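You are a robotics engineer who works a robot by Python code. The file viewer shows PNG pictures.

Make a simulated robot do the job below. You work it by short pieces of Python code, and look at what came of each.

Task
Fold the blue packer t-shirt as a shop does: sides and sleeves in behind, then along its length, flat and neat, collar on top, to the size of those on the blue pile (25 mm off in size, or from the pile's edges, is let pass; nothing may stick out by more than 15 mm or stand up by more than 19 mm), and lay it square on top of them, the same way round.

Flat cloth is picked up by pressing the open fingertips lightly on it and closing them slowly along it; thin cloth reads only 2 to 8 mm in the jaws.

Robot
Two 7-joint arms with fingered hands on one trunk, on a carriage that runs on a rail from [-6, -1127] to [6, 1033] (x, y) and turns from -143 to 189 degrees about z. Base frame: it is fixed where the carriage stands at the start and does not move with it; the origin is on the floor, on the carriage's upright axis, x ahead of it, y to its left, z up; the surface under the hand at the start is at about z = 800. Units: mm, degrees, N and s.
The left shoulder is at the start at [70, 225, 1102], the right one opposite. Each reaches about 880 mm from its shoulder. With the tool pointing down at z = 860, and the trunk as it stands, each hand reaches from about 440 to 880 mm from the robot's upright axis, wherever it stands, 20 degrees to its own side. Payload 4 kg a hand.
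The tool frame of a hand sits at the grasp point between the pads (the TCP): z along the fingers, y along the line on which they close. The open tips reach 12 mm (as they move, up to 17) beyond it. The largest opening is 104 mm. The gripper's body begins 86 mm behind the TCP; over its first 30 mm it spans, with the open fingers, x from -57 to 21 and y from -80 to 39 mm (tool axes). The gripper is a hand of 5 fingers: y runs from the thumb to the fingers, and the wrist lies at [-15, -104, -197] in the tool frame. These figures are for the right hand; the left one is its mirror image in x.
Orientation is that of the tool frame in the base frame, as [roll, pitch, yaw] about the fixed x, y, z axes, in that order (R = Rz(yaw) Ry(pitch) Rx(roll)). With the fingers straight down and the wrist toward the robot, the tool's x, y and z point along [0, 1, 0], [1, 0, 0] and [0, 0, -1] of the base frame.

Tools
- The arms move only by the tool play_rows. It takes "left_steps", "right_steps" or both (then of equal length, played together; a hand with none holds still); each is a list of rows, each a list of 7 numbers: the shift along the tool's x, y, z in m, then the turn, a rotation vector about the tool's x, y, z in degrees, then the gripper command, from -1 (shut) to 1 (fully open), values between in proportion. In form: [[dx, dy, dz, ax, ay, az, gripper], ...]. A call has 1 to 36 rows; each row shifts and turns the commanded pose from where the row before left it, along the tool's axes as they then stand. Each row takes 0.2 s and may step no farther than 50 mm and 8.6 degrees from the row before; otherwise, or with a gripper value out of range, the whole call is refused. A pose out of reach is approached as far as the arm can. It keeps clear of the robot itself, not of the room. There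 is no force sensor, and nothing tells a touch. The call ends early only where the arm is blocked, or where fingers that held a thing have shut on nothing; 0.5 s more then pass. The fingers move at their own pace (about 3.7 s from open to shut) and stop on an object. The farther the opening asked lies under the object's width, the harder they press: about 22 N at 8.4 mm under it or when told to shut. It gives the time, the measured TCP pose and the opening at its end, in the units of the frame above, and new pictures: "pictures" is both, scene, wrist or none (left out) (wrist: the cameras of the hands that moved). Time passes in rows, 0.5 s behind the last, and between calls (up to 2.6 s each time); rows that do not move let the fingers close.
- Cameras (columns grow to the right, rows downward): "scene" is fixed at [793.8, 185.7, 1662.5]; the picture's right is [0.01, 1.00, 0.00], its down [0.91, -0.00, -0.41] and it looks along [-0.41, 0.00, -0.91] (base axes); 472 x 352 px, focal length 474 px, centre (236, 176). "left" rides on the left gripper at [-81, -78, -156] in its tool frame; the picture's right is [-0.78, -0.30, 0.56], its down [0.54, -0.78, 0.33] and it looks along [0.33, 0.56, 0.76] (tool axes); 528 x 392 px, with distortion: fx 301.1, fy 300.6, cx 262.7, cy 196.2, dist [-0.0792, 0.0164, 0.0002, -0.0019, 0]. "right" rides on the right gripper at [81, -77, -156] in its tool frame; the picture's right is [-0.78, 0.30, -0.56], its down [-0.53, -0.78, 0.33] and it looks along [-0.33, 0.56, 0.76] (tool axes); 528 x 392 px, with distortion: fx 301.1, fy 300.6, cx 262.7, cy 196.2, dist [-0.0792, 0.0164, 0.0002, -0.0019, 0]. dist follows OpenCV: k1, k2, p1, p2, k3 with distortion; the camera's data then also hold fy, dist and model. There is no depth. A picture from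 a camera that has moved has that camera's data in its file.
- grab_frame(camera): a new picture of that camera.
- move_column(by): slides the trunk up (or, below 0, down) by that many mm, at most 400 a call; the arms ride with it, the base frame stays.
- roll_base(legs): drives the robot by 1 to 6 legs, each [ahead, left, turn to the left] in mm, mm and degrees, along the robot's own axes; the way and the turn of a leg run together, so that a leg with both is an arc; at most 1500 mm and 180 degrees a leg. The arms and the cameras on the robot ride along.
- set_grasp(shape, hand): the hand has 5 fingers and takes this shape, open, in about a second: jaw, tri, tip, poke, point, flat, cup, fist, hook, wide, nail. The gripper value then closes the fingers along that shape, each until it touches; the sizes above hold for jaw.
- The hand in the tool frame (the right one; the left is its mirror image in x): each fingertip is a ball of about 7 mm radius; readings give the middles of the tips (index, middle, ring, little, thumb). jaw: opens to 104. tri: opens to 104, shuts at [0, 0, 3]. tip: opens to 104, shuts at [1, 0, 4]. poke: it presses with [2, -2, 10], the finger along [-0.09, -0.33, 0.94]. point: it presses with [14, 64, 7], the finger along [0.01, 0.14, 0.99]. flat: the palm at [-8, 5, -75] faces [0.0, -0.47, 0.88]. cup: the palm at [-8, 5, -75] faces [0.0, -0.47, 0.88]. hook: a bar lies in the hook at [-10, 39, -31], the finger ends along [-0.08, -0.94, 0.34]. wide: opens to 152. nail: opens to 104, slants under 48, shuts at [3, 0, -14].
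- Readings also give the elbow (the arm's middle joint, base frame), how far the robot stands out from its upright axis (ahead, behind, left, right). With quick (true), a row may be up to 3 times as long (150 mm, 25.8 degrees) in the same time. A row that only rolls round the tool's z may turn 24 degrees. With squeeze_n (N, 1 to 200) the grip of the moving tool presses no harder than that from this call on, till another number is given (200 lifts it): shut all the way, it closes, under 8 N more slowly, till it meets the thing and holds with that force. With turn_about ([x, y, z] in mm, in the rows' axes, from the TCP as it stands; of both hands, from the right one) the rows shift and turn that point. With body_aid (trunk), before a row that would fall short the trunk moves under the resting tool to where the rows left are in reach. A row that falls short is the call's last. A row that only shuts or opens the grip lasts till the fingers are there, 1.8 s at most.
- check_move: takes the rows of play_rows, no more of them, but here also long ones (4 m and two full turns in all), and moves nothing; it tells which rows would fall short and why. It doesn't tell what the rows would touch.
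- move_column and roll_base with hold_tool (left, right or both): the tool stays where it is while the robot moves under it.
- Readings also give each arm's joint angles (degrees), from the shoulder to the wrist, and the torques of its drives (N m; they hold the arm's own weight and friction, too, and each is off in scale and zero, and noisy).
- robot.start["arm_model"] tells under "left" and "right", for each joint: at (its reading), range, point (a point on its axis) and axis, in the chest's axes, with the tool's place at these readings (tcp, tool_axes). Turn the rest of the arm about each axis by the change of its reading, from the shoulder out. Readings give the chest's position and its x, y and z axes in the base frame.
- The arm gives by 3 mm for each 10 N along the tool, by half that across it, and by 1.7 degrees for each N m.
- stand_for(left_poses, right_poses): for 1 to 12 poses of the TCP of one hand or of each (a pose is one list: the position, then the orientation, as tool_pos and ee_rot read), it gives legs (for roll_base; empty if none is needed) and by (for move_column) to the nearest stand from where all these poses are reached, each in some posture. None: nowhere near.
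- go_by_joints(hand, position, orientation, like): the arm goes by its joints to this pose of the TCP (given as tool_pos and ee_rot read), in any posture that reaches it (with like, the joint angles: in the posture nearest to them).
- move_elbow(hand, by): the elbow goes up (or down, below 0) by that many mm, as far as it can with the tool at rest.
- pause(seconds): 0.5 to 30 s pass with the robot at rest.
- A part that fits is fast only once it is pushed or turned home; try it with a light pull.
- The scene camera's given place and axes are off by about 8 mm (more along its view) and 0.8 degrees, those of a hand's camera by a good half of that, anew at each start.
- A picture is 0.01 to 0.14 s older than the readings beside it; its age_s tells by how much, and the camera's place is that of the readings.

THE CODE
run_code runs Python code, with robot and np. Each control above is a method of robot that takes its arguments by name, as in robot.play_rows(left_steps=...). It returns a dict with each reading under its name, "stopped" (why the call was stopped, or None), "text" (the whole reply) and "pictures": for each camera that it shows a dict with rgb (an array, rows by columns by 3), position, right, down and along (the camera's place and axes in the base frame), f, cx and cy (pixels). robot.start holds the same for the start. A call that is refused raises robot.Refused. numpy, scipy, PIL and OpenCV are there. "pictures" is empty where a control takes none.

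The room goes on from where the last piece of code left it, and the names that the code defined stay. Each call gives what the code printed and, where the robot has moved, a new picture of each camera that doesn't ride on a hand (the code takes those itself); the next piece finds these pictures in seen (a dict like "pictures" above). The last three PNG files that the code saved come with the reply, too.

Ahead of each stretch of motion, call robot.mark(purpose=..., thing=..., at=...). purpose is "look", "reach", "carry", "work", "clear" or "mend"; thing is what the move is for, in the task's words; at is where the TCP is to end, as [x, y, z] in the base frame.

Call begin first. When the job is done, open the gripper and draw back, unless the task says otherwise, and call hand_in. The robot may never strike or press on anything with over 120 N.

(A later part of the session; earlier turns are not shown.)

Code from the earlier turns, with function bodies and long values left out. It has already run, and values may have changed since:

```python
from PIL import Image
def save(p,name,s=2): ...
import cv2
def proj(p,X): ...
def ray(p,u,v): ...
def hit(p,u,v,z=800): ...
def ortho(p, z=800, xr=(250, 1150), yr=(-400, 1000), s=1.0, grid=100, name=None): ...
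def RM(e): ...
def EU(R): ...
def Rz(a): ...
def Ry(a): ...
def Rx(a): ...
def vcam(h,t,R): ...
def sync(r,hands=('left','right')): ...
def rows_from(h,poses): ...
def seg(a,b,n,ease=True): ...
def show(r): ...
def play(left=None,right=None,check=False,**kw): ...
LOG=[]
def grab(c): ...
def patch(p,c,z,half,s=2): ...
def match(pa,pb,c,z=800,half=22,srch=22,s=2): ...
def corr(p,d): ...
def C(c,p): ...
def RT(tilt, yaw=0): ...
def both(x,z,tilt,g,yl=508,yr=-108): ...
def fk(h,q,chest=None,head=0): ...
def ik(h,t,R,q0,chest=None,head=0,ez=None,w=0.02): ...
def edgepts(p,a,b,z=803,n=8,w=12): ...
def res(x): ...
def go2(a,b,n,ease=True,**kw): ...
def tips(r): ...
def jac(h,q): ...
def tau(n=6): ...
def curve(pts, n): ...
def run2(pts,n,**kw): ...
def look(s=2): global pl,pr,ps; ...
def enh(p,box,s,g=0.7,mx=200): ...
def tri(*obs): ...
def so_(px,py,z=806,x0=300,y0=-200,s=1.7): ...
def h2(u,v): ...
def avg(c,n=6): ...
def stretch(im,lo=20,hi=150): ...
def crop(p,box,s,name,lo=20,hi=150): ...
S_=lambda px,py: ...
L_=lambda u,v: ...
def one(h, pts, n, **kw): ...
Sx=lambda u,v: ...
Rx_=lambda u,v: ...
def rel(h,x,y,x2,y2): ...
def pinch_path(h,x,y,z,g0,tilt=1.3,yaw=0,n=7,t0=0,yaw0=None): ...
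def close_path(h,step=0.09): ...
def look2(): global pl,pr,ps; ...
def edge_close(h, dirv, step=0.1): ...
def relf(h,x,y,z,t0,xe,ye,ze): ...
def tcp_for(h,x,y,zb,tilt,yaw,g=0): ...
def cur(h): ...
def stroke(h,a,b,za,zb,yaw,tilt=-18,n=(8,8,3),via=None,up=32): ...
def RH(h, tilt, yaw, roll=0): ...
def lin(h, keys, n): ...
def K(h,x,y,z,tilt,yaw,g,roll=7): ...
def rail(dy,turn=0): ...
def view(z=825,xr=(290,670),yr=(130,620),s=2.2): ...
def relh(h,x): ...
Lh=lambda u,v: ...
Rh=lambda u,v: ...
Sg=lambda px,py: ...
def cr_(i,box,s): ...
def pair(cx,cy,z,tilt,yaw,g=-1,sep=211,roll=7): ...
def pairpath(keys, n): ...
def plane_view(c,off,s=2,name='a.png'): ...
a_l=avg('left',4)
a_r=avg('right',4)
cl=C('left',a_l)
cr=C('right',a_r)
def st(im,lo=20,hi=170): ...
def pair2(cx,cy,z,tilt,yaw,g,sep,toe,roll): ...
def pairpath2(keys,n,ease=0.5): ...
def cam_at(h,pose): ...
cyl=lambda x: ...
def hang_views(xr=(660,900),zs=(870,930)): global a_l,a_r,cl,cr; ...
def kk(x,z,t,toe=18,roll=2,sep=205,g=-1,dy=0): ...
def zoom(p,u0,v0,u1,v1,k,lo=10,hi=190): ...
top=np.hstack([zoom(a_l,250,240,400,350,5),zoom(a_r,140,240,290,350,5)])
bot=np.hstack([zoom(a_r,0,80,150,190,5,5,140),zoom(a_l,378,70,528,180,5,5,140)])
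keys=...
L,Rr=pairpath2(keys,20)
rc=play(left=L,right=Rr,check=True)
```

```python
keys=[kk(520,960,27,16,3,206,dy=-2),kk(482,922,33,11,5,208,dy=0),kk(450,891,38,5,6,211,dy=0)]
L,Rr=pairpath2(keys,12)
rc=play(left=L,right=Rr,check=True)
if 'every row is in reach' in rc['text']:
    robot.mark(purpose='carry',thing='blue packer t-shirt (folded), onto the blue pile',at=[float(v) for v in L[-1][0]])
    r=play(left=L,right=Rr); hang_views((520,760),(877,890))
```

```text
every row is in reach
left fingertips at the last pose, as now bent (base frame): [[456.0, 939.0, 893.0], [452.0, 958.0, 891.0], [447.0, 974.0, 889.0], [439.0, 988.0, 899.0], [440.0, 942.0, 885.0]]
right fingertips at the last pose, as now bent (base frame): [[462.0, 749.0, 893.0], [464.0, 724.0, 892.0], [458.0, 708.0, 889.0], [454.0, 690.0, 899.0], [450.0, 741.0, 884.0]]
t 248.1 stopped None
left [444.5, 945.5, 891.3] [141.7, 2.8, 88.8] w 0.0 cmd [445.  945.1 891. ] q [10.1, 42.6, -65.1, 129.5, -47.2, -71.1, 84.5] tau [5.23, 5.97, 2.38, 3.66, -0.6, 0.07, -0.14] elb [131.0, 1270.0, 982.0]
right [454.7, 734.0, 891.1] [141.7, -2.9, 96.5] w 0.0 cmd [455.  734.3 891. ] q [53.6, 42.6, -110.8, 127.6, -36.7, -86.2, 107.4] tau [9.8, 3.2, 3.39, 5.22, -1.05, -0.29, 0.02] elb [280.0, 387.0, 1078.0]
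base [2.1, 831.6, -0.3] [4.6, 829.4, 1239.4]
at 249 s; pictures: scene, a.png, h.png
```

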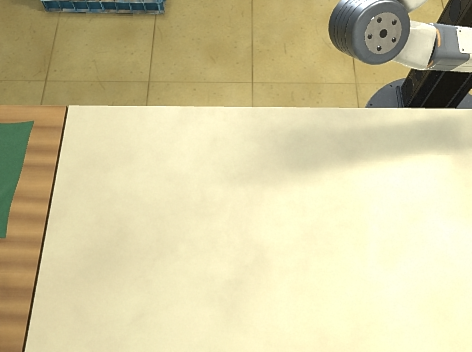

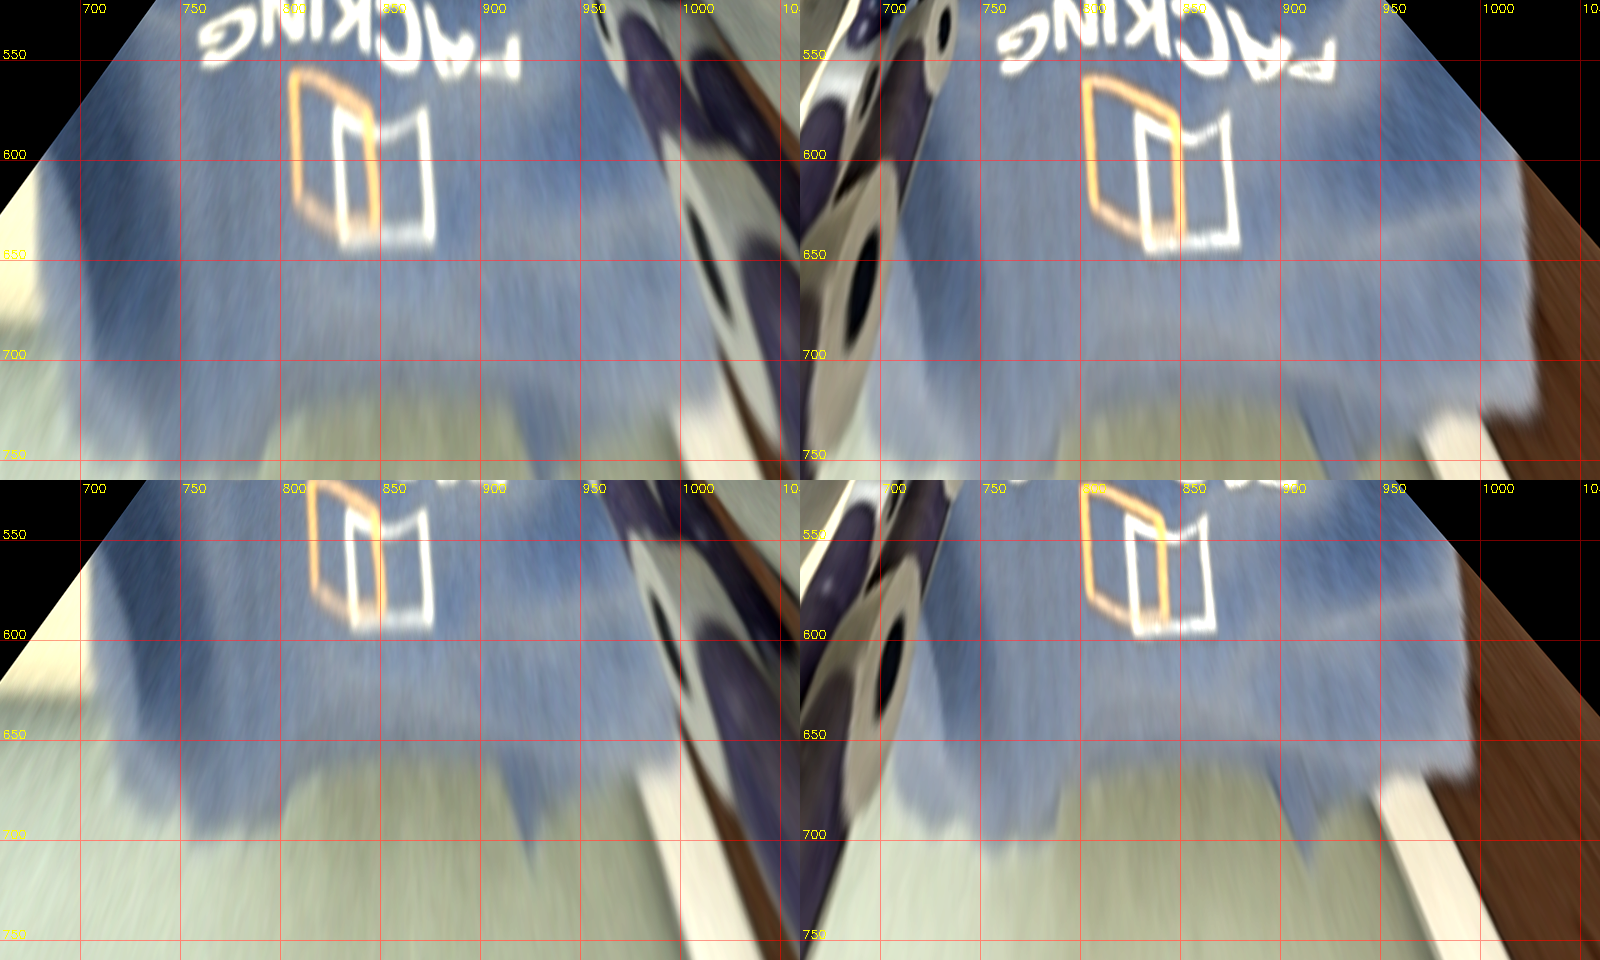

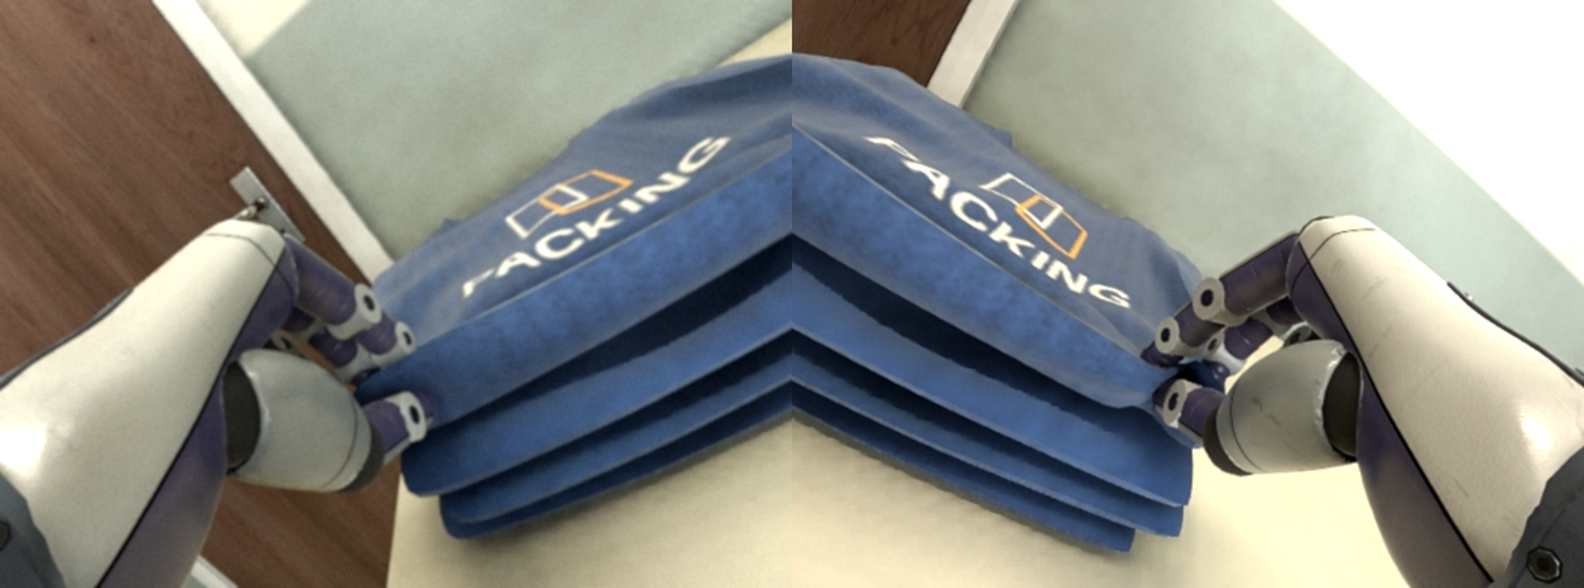

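```python
Image.fromarray(np.vstack([np.hstack([st(ortho(c,z,(380,530),(680,1000),2.5,25),5,170) for c in (cl,cr)]) for z in (850,870,890)])).save('a.png')
print(np.round(cl['position']),np.round(cr['position']))
Image.fromarray(np.hstack([zoom(a_l,220,170,420,370,4,5,160),zoom(a_r,110,170,310,370,4,5,160)])).save('b.png')
```

```text
[289. 871. 972.] [291. 792. 973.]
at 249 s; pictures: a.png, b.png
```

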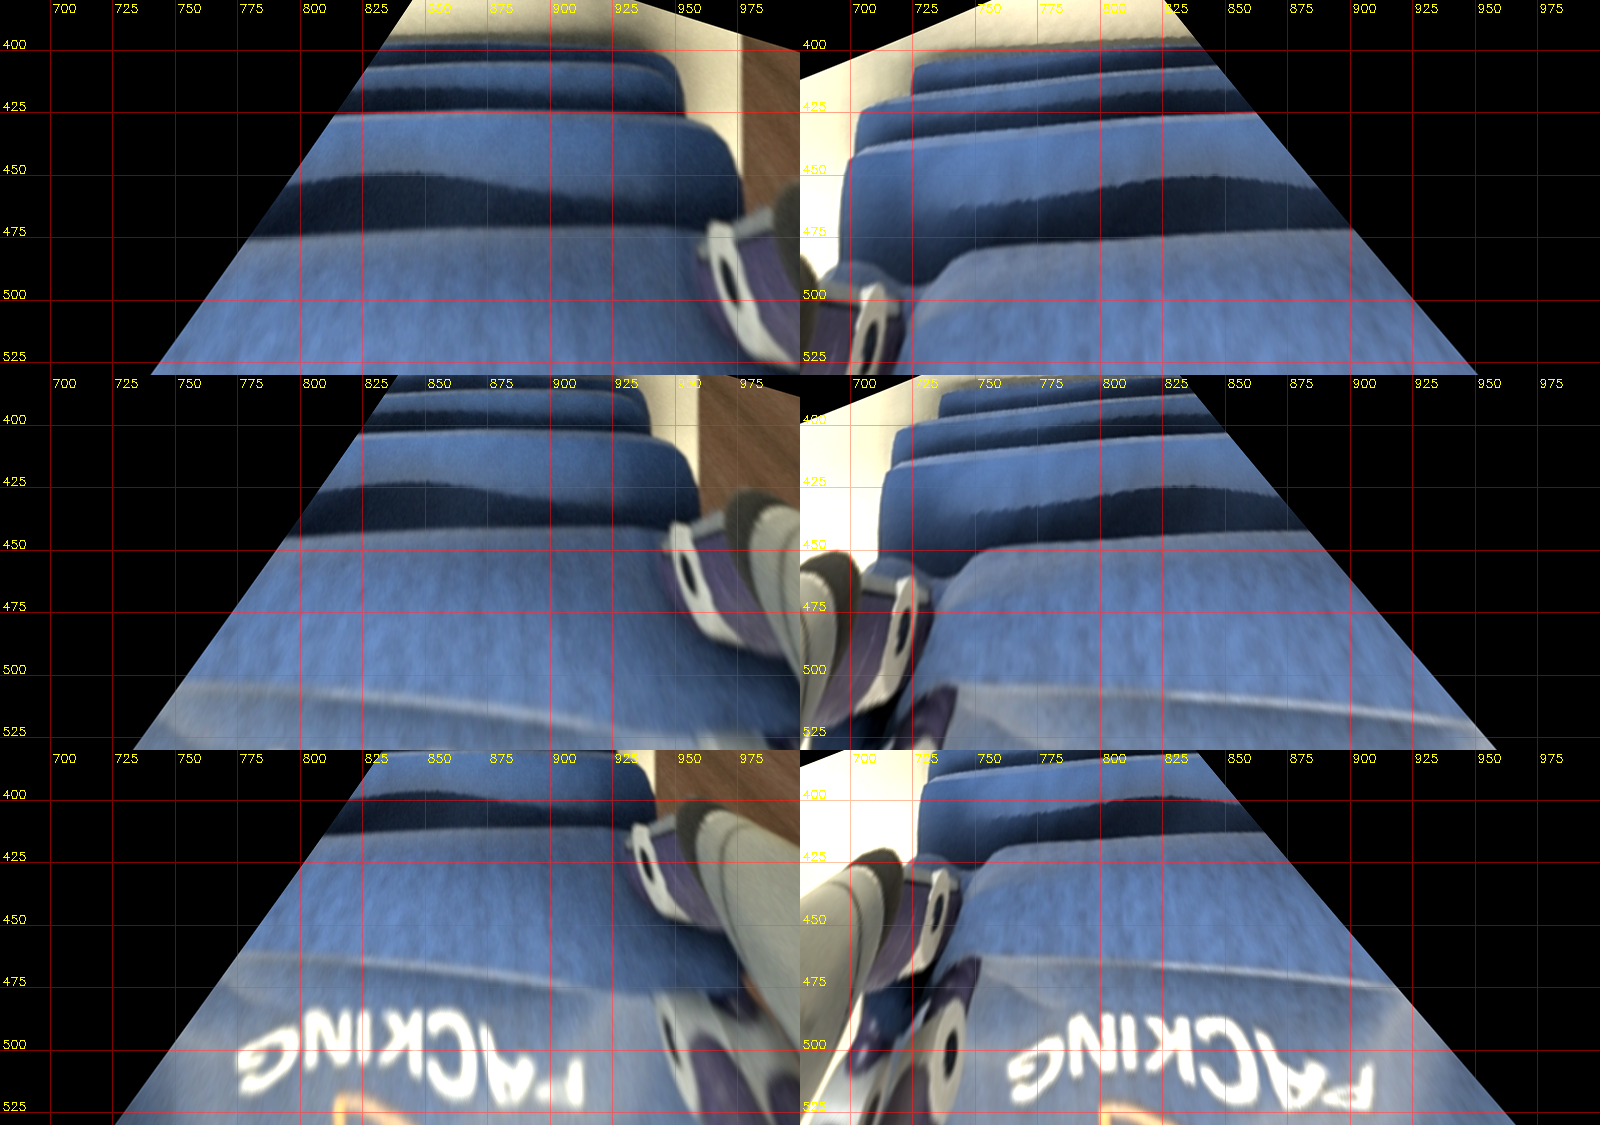

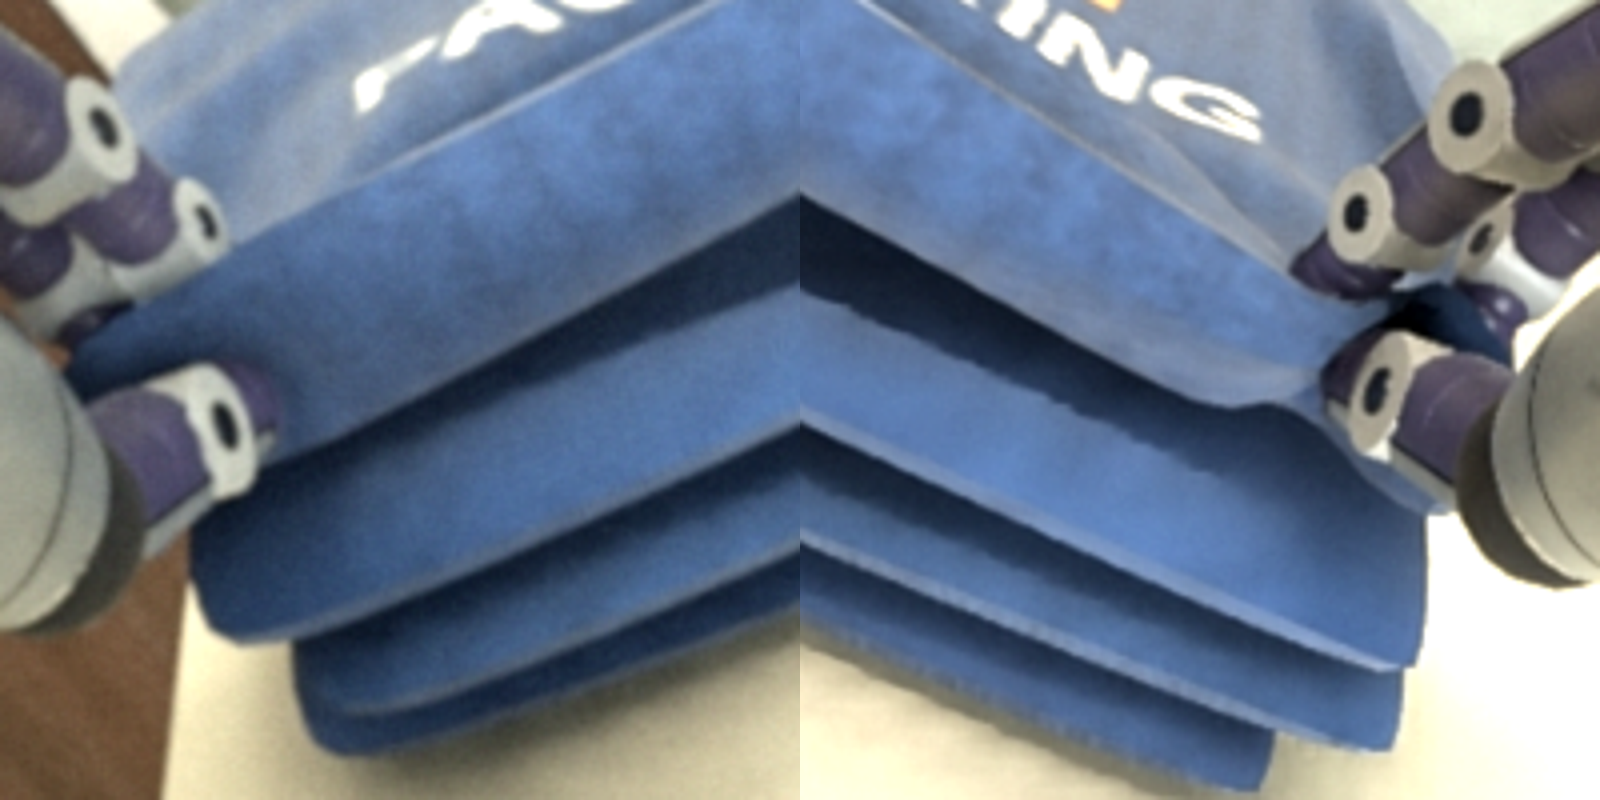

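```python
def P2(x,z,t,toe,roll,sep,g,dy=0): return pair2(x,cyl(x)+dy,z,t,2.7,g,sep,toe,roll)
seq=[P2(447,888,38,5,6,211,-1),P2(444,885,38,5,6,211,-1),P2(443,884,38,5,6,211,-1)]
L=[s[0] for s in seq]; Rr=[s[1] for s in seq]
rc=play(left=L,right=Rr,check=True)
robot.mark(purpose='carry',thing='blue packer t-shirt (folded), onto the blue pile',at=[float(v) for v in L[-1][0]])
r=play(left=L,right=Rr)
seq=[P2(443,884,38,5,6,211,-0.85),P2(442,885,38,5,6,211,-0.72),P2(440,886,38,5,6,211,-0.6),P2(437,888,38,5,6,211,-0.48),P2(433,890,38,5,6,211,-0.36),P2(427,893,38,5,6,211,-0.3),P2(418,897,38,5,6,211,-0.3),P2(408,904,37,5,6,212,-0.3)]
L=[s[0] for s in seq]; Rr=[s[1] for s in seq]
L2,R2=pairpath2([kk(408,904,37,5,6,212,-0.3),kk(410,945,25,4,5,240,-0.3),kk(440,1000,5,2,3,290,-0.3),kk(470,1035,-12,0,0,330,-0.3)],14)
rc=play(left=L+L2,right=Rr+R2,check=True)
if 'every row is in reach' in rc['text']:
    robot.mark(purpose='clear',thing='blue packer t-shirt on the blue pile',at=[float(v) for v in L2[-1][0]])
    r=play(left=L+L2,right=Rr+R2); hang_views((390,840),(880,))
```

```text
every row is in reach
left fingertips at the last pose, as now bent (base frame): [[449.0, 937.0, 886.0], [446.0, 957.0, 885.0], [441.0, 973.0, 883.0], [432.0, 988.0, 892.0], [433.0, 942.0, 878.0]]
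right fingertips at the last pose, as now bent (base frame): [[453.0, 749.0, 885.0], [457.0, 724.0, 885.0], [451.0, 707.0, 882.0], [447.0, 690.0, 892.0], [444.0, 737.0, 879.0]]
t 250.0 stopped None
left [438.1, 945.3, 884.6] [141.7, 2.8, 88.8] w 0.0 cmd [438.  944.8 884. ] q [9.0, 42.6, -65.6, 129.0, -48.9, -70.9, 85.5] tau [4.3, 6.02, 1.99, 3.3, -0.58, -0.08, -0.12] elb [126.0, 1271.0, 981.0]
right [448.3, 733.8, 884.7] [141.6, -2.9, 96.5] w 0.0 cmd [448. 734. 884.] q [52.4, 42.4, -111.4, 127.3, -38.2, -86.6, 107.8] tau [8.74, 3.94, 2.65, 5.66, -0.75, -0.4, -0.04] elb [277.0, 387.0, 1073.0]
base [2.1, 831.6, -0.3] [4.5, 829.4, 1239.4]
left hand would fall short: row 12, 13, 14, 15, 16, 17, 18, 19, 20, 21, 22 (row 12: joint 4 at its end (1 is at the shoulder); short by 8.0 mm and 2.0 degrees; another posture of the arm reaches the last pose; with body_aid the robot looks for a place from which the rows are in reach)
right hand would fall short: row 13, 14, 15 (row 13: joint 4 at its end (1 is at the shoulder); short by 8.0 mm and 2.0 degrees; another posture of the arm reaches the last pose; with body_aid the robot looks for a place from which the rows are in reach)
left fingertips at the last pose, as now bent (base frame): [[471.0, 998.0, 1027.0], [467.0, 1018.0, 1029.0], [462.0, 1034.0, 1033.0], [463.0, 1048.0, 1046.0], [454.0, 1003.0, 1034.0]]
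right fingertips at the last pose, as now bent (base frame): [[485.0, 678.0, 1028.0], [485.0, 664.0, 1028.0], [479.0, 649.0, 1034.0], [484.0, 633.0, 1046.0], [471.0, 676.0, 1034.0]]
at 250 s; pictures: scene
```

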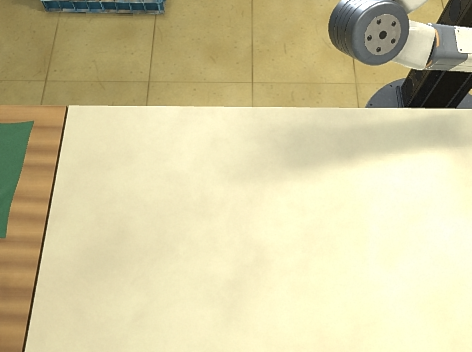

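```python
L2,R2=pairpath2([kk(408,904,37,5,6,212,-0.3),kk(425,940,28,4,5,230,-0.3),kk(475,985,6,2,3,285,-0.3),kk(505,1020,-18,0,0,330,-0.3)],14)
rc=play(left=L+L2,right=Rr+R2,check=True)
if 'every row is in reach' in rc['text']:
    robot.mark(purpose='clear',thing='blue packer t-shirt on the blue pile',at=[float(v) for v in L2[-1][0]])
    r=play(left=L+L2,right=Rr+R2); hang_views((390,840),(880,))
```

```text
every row is in reach
left fingertips at the last pose, as now bent (base frame): [[505.0, 1000.0, 1011.0], [502.0, 1020.0, 1014.0], [497.0, 1036.0, 1018.0], [500.0, 1050.0, 1031.0], [489.0, 1004.0, 1020.0]]
right fingertips at the last pose, as now bent (base frame): [[519.0, 680.0, 1012.0], [519.0, 666.0, 1013.0], [513.0, 651.0, 1019.0], [520.0, 635.0, 1031.0], [506.0, 677.0, 1020.0]]
t 256.8 stopped None
left [497.2, 1007.8, 1019.2] [-162.3, -0.1, 93.0] w 32.9 cmd [ 497.2 1007.1 1020. ] q [54.5, 40.2, -45.4, 116.2, 54.3, -108.5, 56.9] tau [12.5, 5.17, 4.15, 0.97, -0.23, 0.35, -0.16] elb [303.0, 1262.0, 1094.0]
right [512.6, 677.3, 1019.4] [-162.2, -0.1, 92.7] w 34.7 cmd [ 512.8  677.5 1020. ] q [88.0, 45.1, -87.5, 111.5, 71.9, -83.0, 64.2] tau [15.33, 0.01, 6.2, 0.78, -0.36, 0.2, -0.06] elb [326.0, 375.9, 1231.0]
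base [2.1, 831.6, -0.3] [4.4, 829.3, 1238.8]
at 257 s; pictures: scene, a.png, h.png
```

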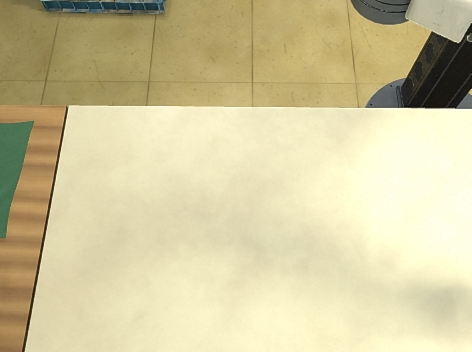

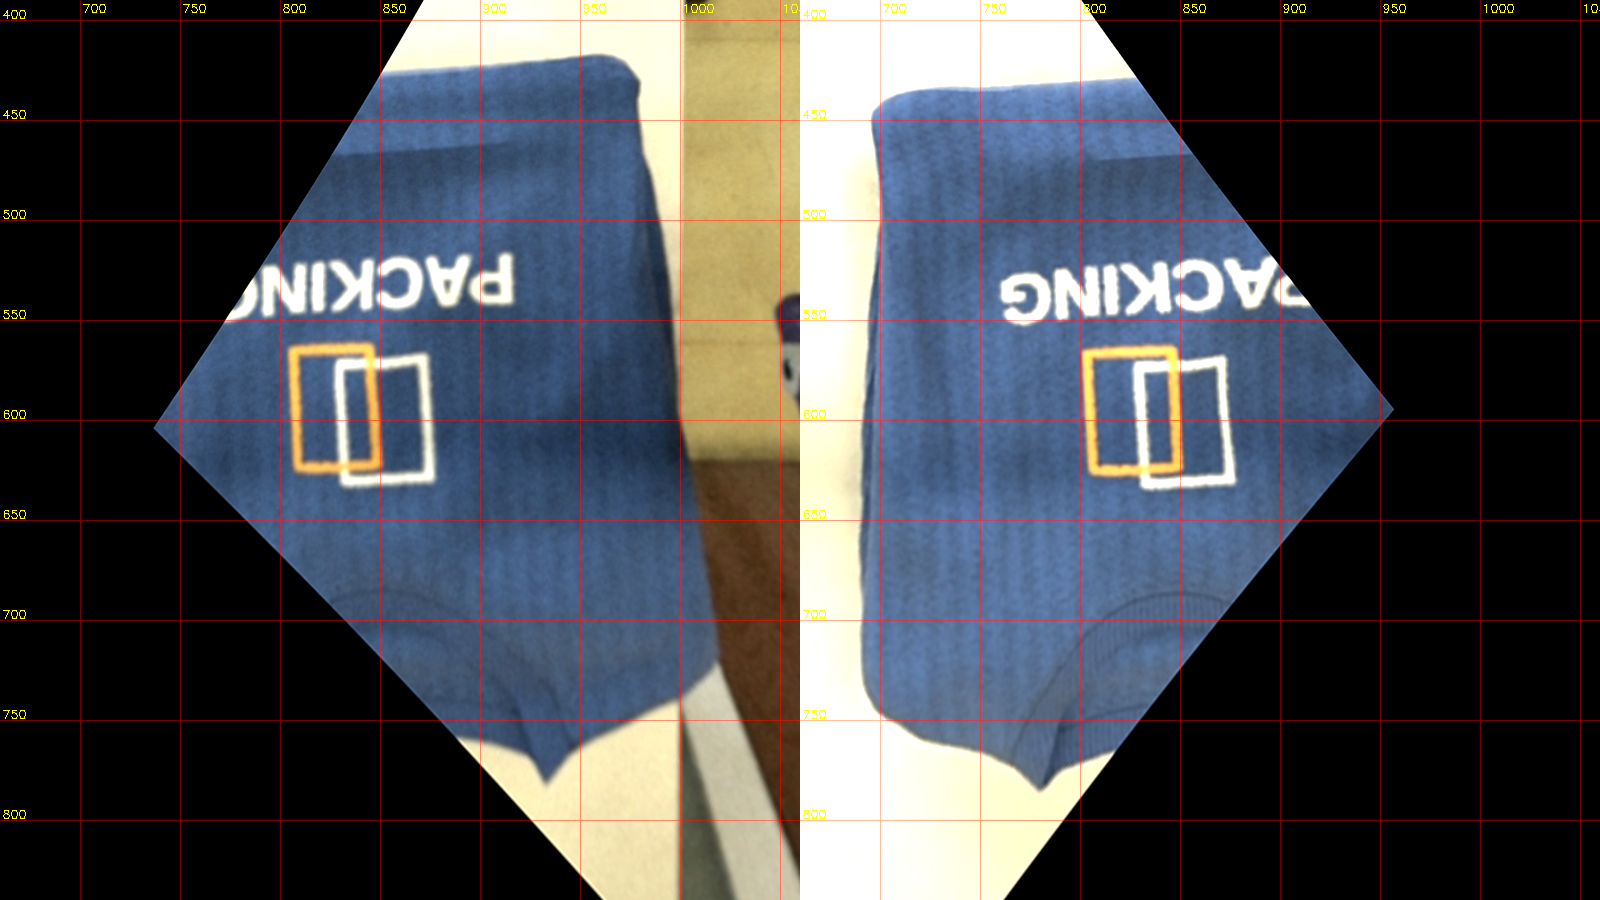

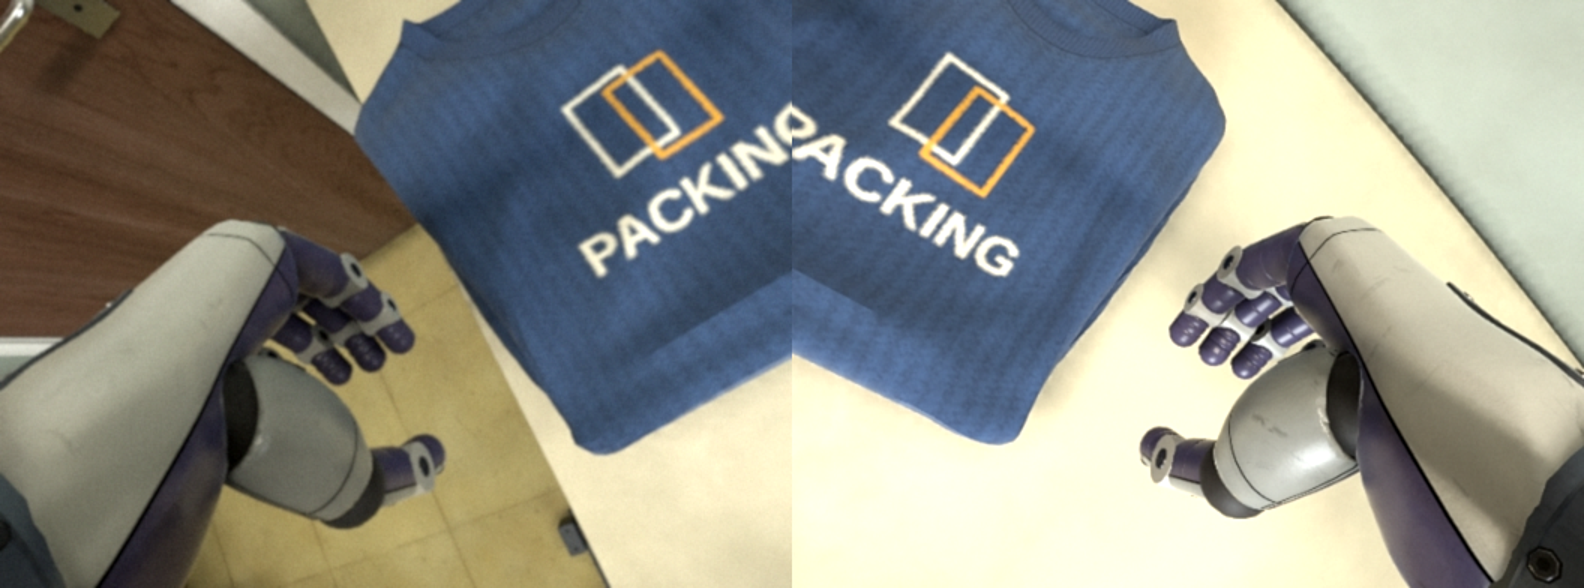

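```python
sc=[(i,e[1]) for i,e in enumerate(LOG) if e[0]=='scene']
print([i for i,_ in sc])
W=np.zeros((264*5,354*5,3),np.uint8)
for k,(i,p) in enumerate(sc[-28:-3]):
    im=np.array(Image.fromarray(p['rgb']).resize((354,264))); cv2.putText(im,str(i),(5,20),0,0.7,(255,0,0),2)
    W[(k//5)*264:(k//5+1)*264,(k%5)*354:(k%5+1)*354]=im
Image.fromarray(W).save('b.png')
```

```text
[0, 5, 10, 13, 16, 19, 22, 25, 28, 31, 34, 37, 40, 43, 46, 49, 52, 55, 58, 61, 64, 67, 70, 73, 76, 79, 82, 85, 88, 91, 94, 97, 100, 103, 106, 109, 112, 115, 118, 121, 124, 127, 130, 133, 136]
at 257 s; pictures: b.png
```

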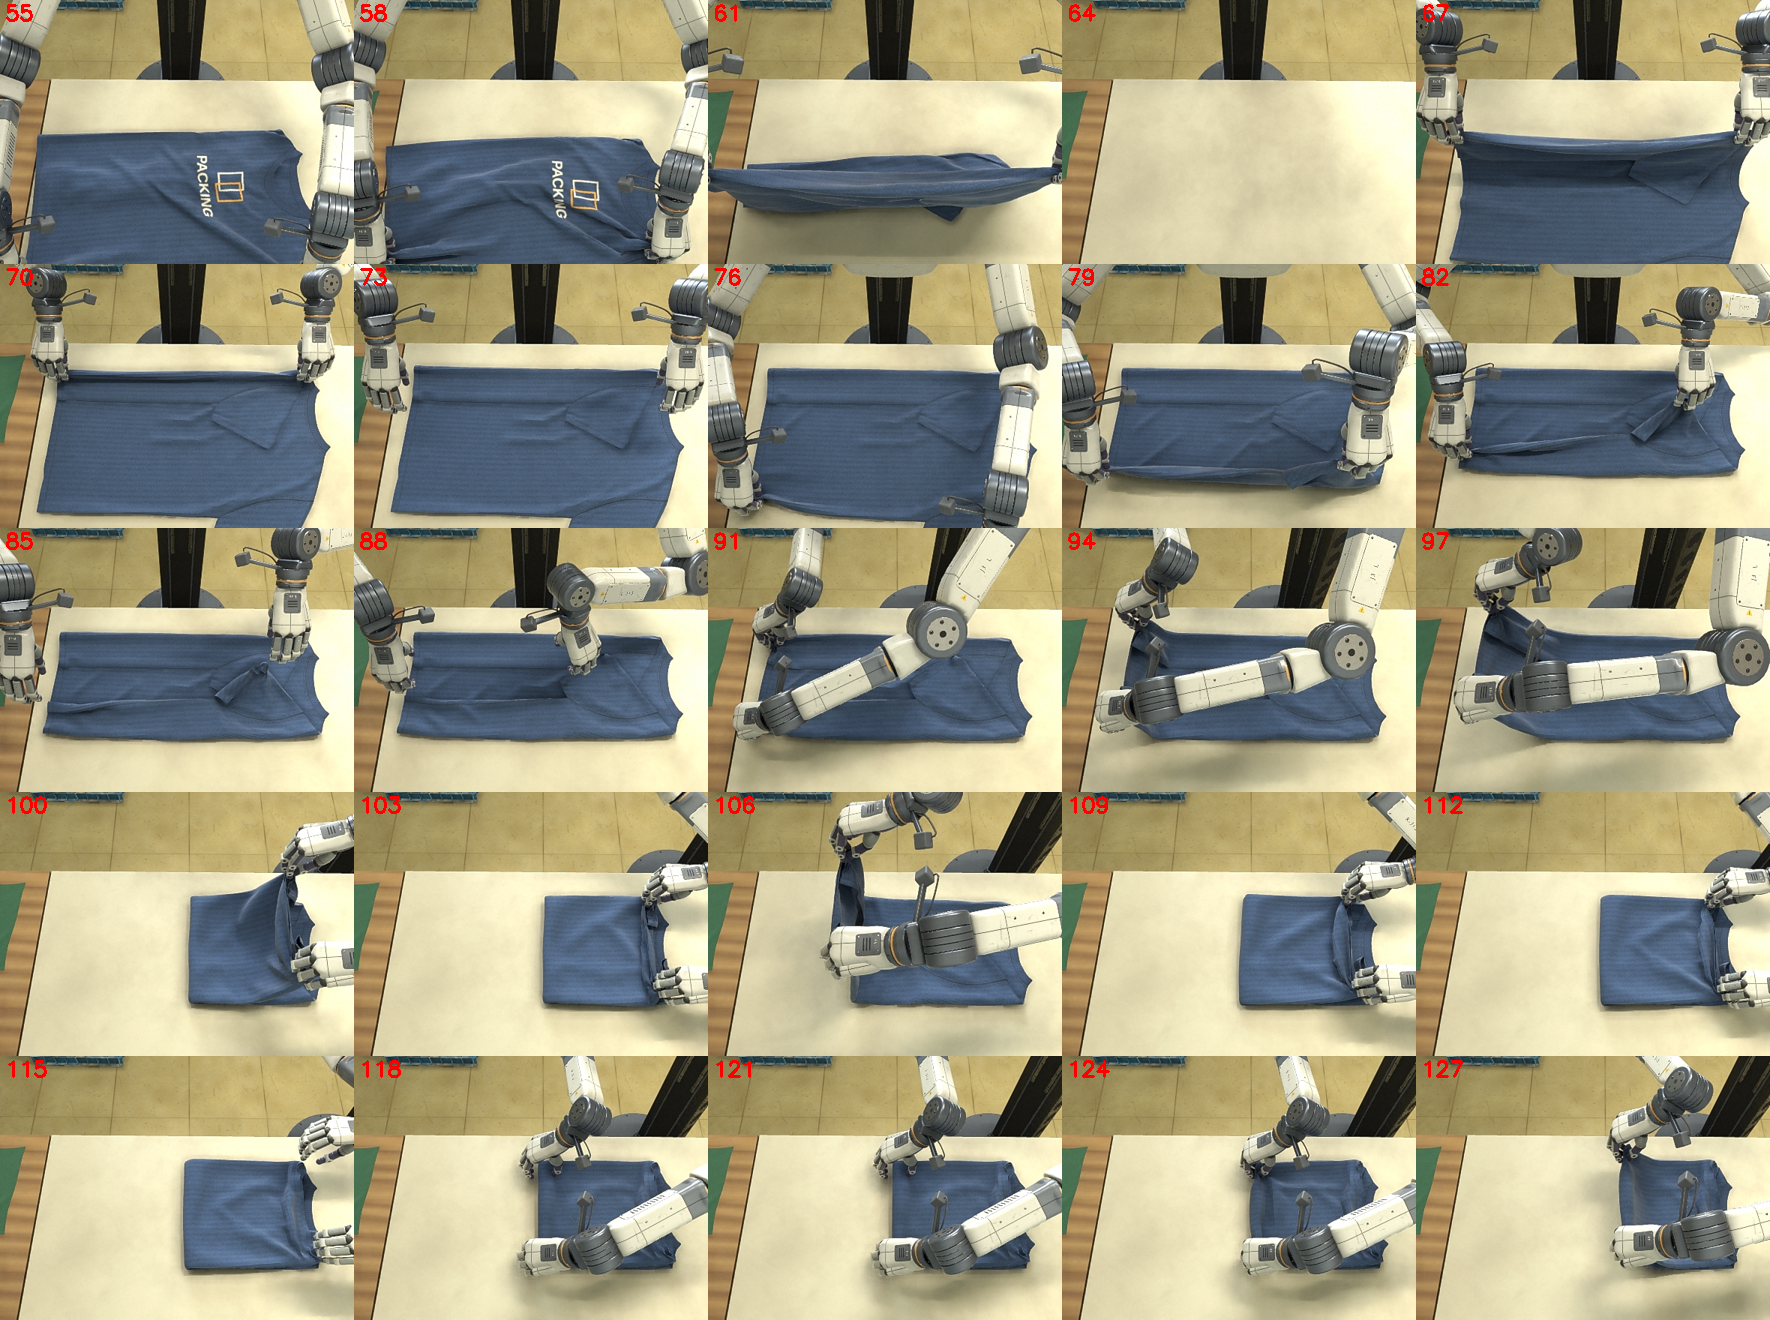

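```python
ims=[st(ortho(C('scene',LOG[i][1]),808,(300,720),(100,620),1.6,50),10,170) for i in (73,88)]
im2=[st(ortho(C('scene',LOG[i][1]),815,(300,720),(100,620),1.6,50),10,170) for i in (91,115)]
Image.fromarray(np.vstack([np.hstack(ims),np.hstack(im2)])).save('b.png')
```

```text
at 257 s; pictures: b.png
```

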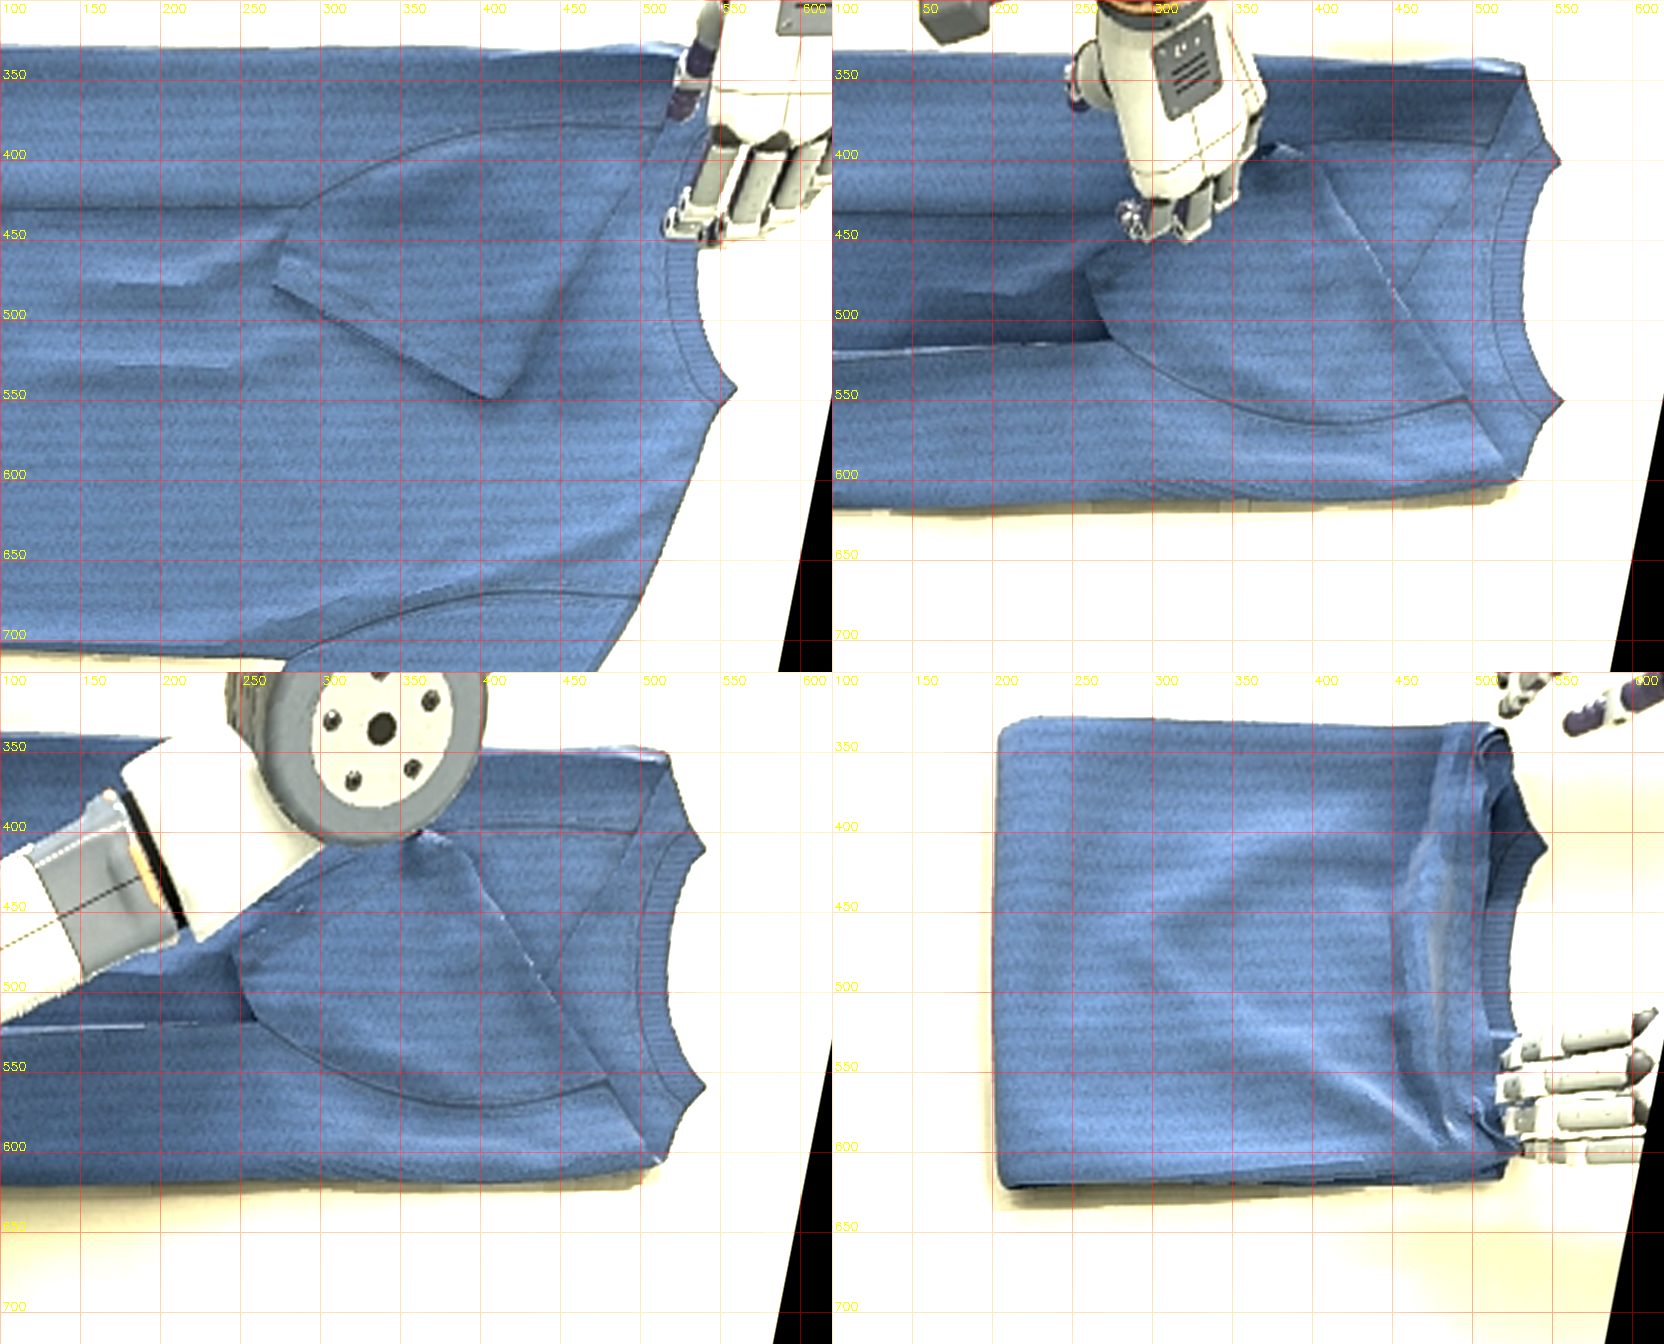

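```python
def cam_at(h,pose):
    p=a_l if h=='left' else a_r; c=C(h,p); t0,R0_=CAM0[h]; M=pose[1]@R0_.T
    q=dict(c); q['position']=pose[0]+M@(c['position']-t0)
    for k in ('right','down','along'): q[k]=M@c[k]
    return q
CAM0={h:(np.array(r[h+'_tool_pos']),RM(r[h+'_ee_rot'])) for h in ('left','right')}
CAMP={'left':C('left',a_l),'right':C('right',a_r)}
def cam_at(h,pose):
    c=CAMP[h]; t0,R0_=CAM0[h]; M=pose[1]@R0_.T
    q=dict(c); q['position']=pose[0]+M@(c['position']-t0)
    for k in ('right','down','along'): q[k]=M@c[k]
    return q
for (x,dy,z,t,yw) in [(720,270,880,25,60),(740,260,885,25,75),(740,250,880,30,80),(700,260,880,30,70)]:
    a=K('left',x-13,cyl(x)+dy,z,t,2.7-yw,-0.3,0); b=K('right',x+13,cyl(x)-dy,z,t,2.7+yw,-0.3,0)
    cb=cam_at('right',b); print((x,dy,z,t,yw),np.round(cb['position']),[np.round(proj(cb,p)).tolist() for p in ([440,700,880],[600,695,880],[745,692,880],[745,715,830],[785,780,875])])
    qq,e,el,m=ik('right',b[0],b[1],np.array(r['right_joint angles']),head=0); print('   ',np.round(qq),round(e,1),np.round(el),round(m))
    qq,e,el,m=ik('left',a[0],a[1],np.array(r['left_joint angles']),head=0); print('   ',np.round(qq),round(e,1),np.round(el),round(m))
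```

```text
(720, 270, 880, 25, 60) [600. 500. 991.] [[301363.0, 300796.0], [30.0, 67.0], [227.0, 150.0], [192.0, 170.0], [232.0, 114.0]]
    [ 69.  25. -91.  17. -18.  64.  79.] 0.0 [ 371.  479. 1127.] 15
    [ 50.  32. -31.  40. 106. -65. -83.] 0.0 [ 311. 1226. 1064.] 38
(740, 260, 885, 25, 75) [646. 479. 996.] [[301363.0, 300796.0], [54.0, 64.0], [233.0, 165.0], [202.0, 186.0], [254.0, 140.0]]
    [  74.   17. -137.    7.   24.   76.   70.] 43.4 [ 386.  516. 1134.] 5
    [  68.   22.  -45.    7.  114.  -80. -105.] 23.7 [ 376. 1169. 1130.] 5
(740, 250, 880, 30, 80) [655. 471. 979.] [[301363.0, 300796.0], [68.0, 71.0], [239.0, 178.0], [207.0, 202.0], [260.0, 159.0]]
    [  71.   18. -100.    7.  -10.   79.   69.] 59.2 [ 384.  517. 1127.] 5
    [  67.   22.  -51.    7.  125.  -83. -109.] 39.0 [ 374. 1167. 1123.] 5
(700, 260, 880, 30, 70) [593. 478. 979.] [[301363.0, 300796.0], [97.0, 95.0], [257.0, 181.0], [222.0, 201.0], [261.0, 154.0]]
    [ 69.  20. -99.   7.  -7.  78.  70.] 9.3 [ 376.  504. 1117.] 5
    [ 53.  29. -28.  30. 109. -77. -96.] 0.0 [ 326. 1211. 1071.] 28
at 257 s; pictures: none, as the robot has not moved
```

```python
a=K('left',628,cyl(640)+290,885,26,2.7-50,-0.3,0); b=K('right',655,cyl(640)-290,885,26,2.7+50,-0.3,0)
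L=lin('left',[K('left',570,1100,970,5,-22,-0.3,0),a],14); Rr=lin('right',[K('right',590,595,970,5,27,-0.3,0),b],14)
cb=cam_at('right',b); print(np.round(cb['position']),[np.round(proj(cb,p)).tolist() for p in ([440,700,880],[600,695,880],[745,692,880],[745,715,830],[785,780,875])])
rc=play(left=L,right=Rr,check=True)
if 'every row is in reach' in rc['text']:
    robot.mark(purpose='look',thing="blue packer t-shirt's side edges on the pile",at=[float(v) for v in L[-1][0]])
    r=play(left=L,right=Rr)
    b_l=avg('left',4); b_r=avg('right',4); sl=C('left',b_l); sr=C('right',b_r)
    Image.fromarray(np.hstack([st(b_l['rgb'],5,180),st(b_r['rgb'],5,180)])).resize((1584,588),Image.BICUBIC).save('h.png')
    def side_view(c,sgn,lat,s=3,xr=(400,830),zr=(790,930)):
        xs=np.arange(xr[0],xr[1],1/s); zs=np.arange(zr[1],zr[0],-1/s); X,Z=np.meshgrid(xs,zs)
        uv=proj(c,np.dstack([X,cyl(X)+sgn*lat,Z])).astype(np.float32); im=st(cv2.remap(c['rgb'],uv[...,0],uv[...,1],cv2.INTER_CUBIC),5,170).copy(); ov=im.copy()
        for v in range(xr[0],xr[1],50): cv2.line(ov,(int((v-xr[0])*s),0),(int((v-xr[0])*s),im.shape[0]),(255,0,0),1); cv2.putText(ov,str(v),(int((v-xr[0])*s)+2,12),0,0.45,(255,0,0),1)
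        for v in range(800,zr[1],20): cv2.line(ov,(0,int((zr[1]-v)*s)),(im.shape[1],int((zr[1]-v)*s)),(255,0,0),1); cv2.putText(ov,str(v),(2,int((zr[1]-v)*s)-2),0,0.45,(255,0,0),1)
        return cv2.addWeighted(ov,0.4,im,0.6,0)
    Image.fromarray(np.vstack([side_view(sl,1,142),side_view(sr,-1,-(-142))])).save('a.png')
```

```text
[508. 499. 994.] [[301363.0, 300796.0], [119.0, 103.0], [253.0, 148.0], [218.0, 165.0], [241.0, 112.0]]
every row is in reach
left fingertips at the last pose, as now bent (base frame): [[640.0, 1118.0, 892.0], [652.0, 1129.0, 892.0], [663.0, 1141.0, 896.0], [672.0, 1155.0, 907.0], [613.0, 1155.0, 871.0]]
right fingertips at the last pose, as now bent (base frame): [[665.0, 582.0, 893.0], [678.0, 571.0, 893.0], [690.0, 561.0, 897.0], [700.0, 547.0, 909.0], [641.0, 541.0, 871.0]]
t 260.3 stopped None
left [627.4, 1139.0, 884.7] [154.1, 0.0, 42.9] w 32.9 cmd [ 628.  1138.6  885. ] q [27.9, 49.9, -29.5, 76.3, 109.0, -44.5, -65.0] tau [11.94, 13.97, 4.43, 2.49, 0.57, 0.56, -0.07] elb [198.0, 1307.0, 1048.0]
right [654.5, 558.6, 885.0] [154.2, 0.1, 142.7] w 34.7 cmd [655.  558.6 885. ] q [50.3, 51.0, -63.5, 68.5, 133.2, -38.3, -77.7] tau [15.07, 7.0, 6.54, 3.82, 0.64, 0.27, 0.07] elb [253.0, 350.0, 1101.0]
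base [2.1, 831.6, -0.3] [4.0, 829.2, 1239.6]
at 260 s; pictures: scene, h.png, a.png
```

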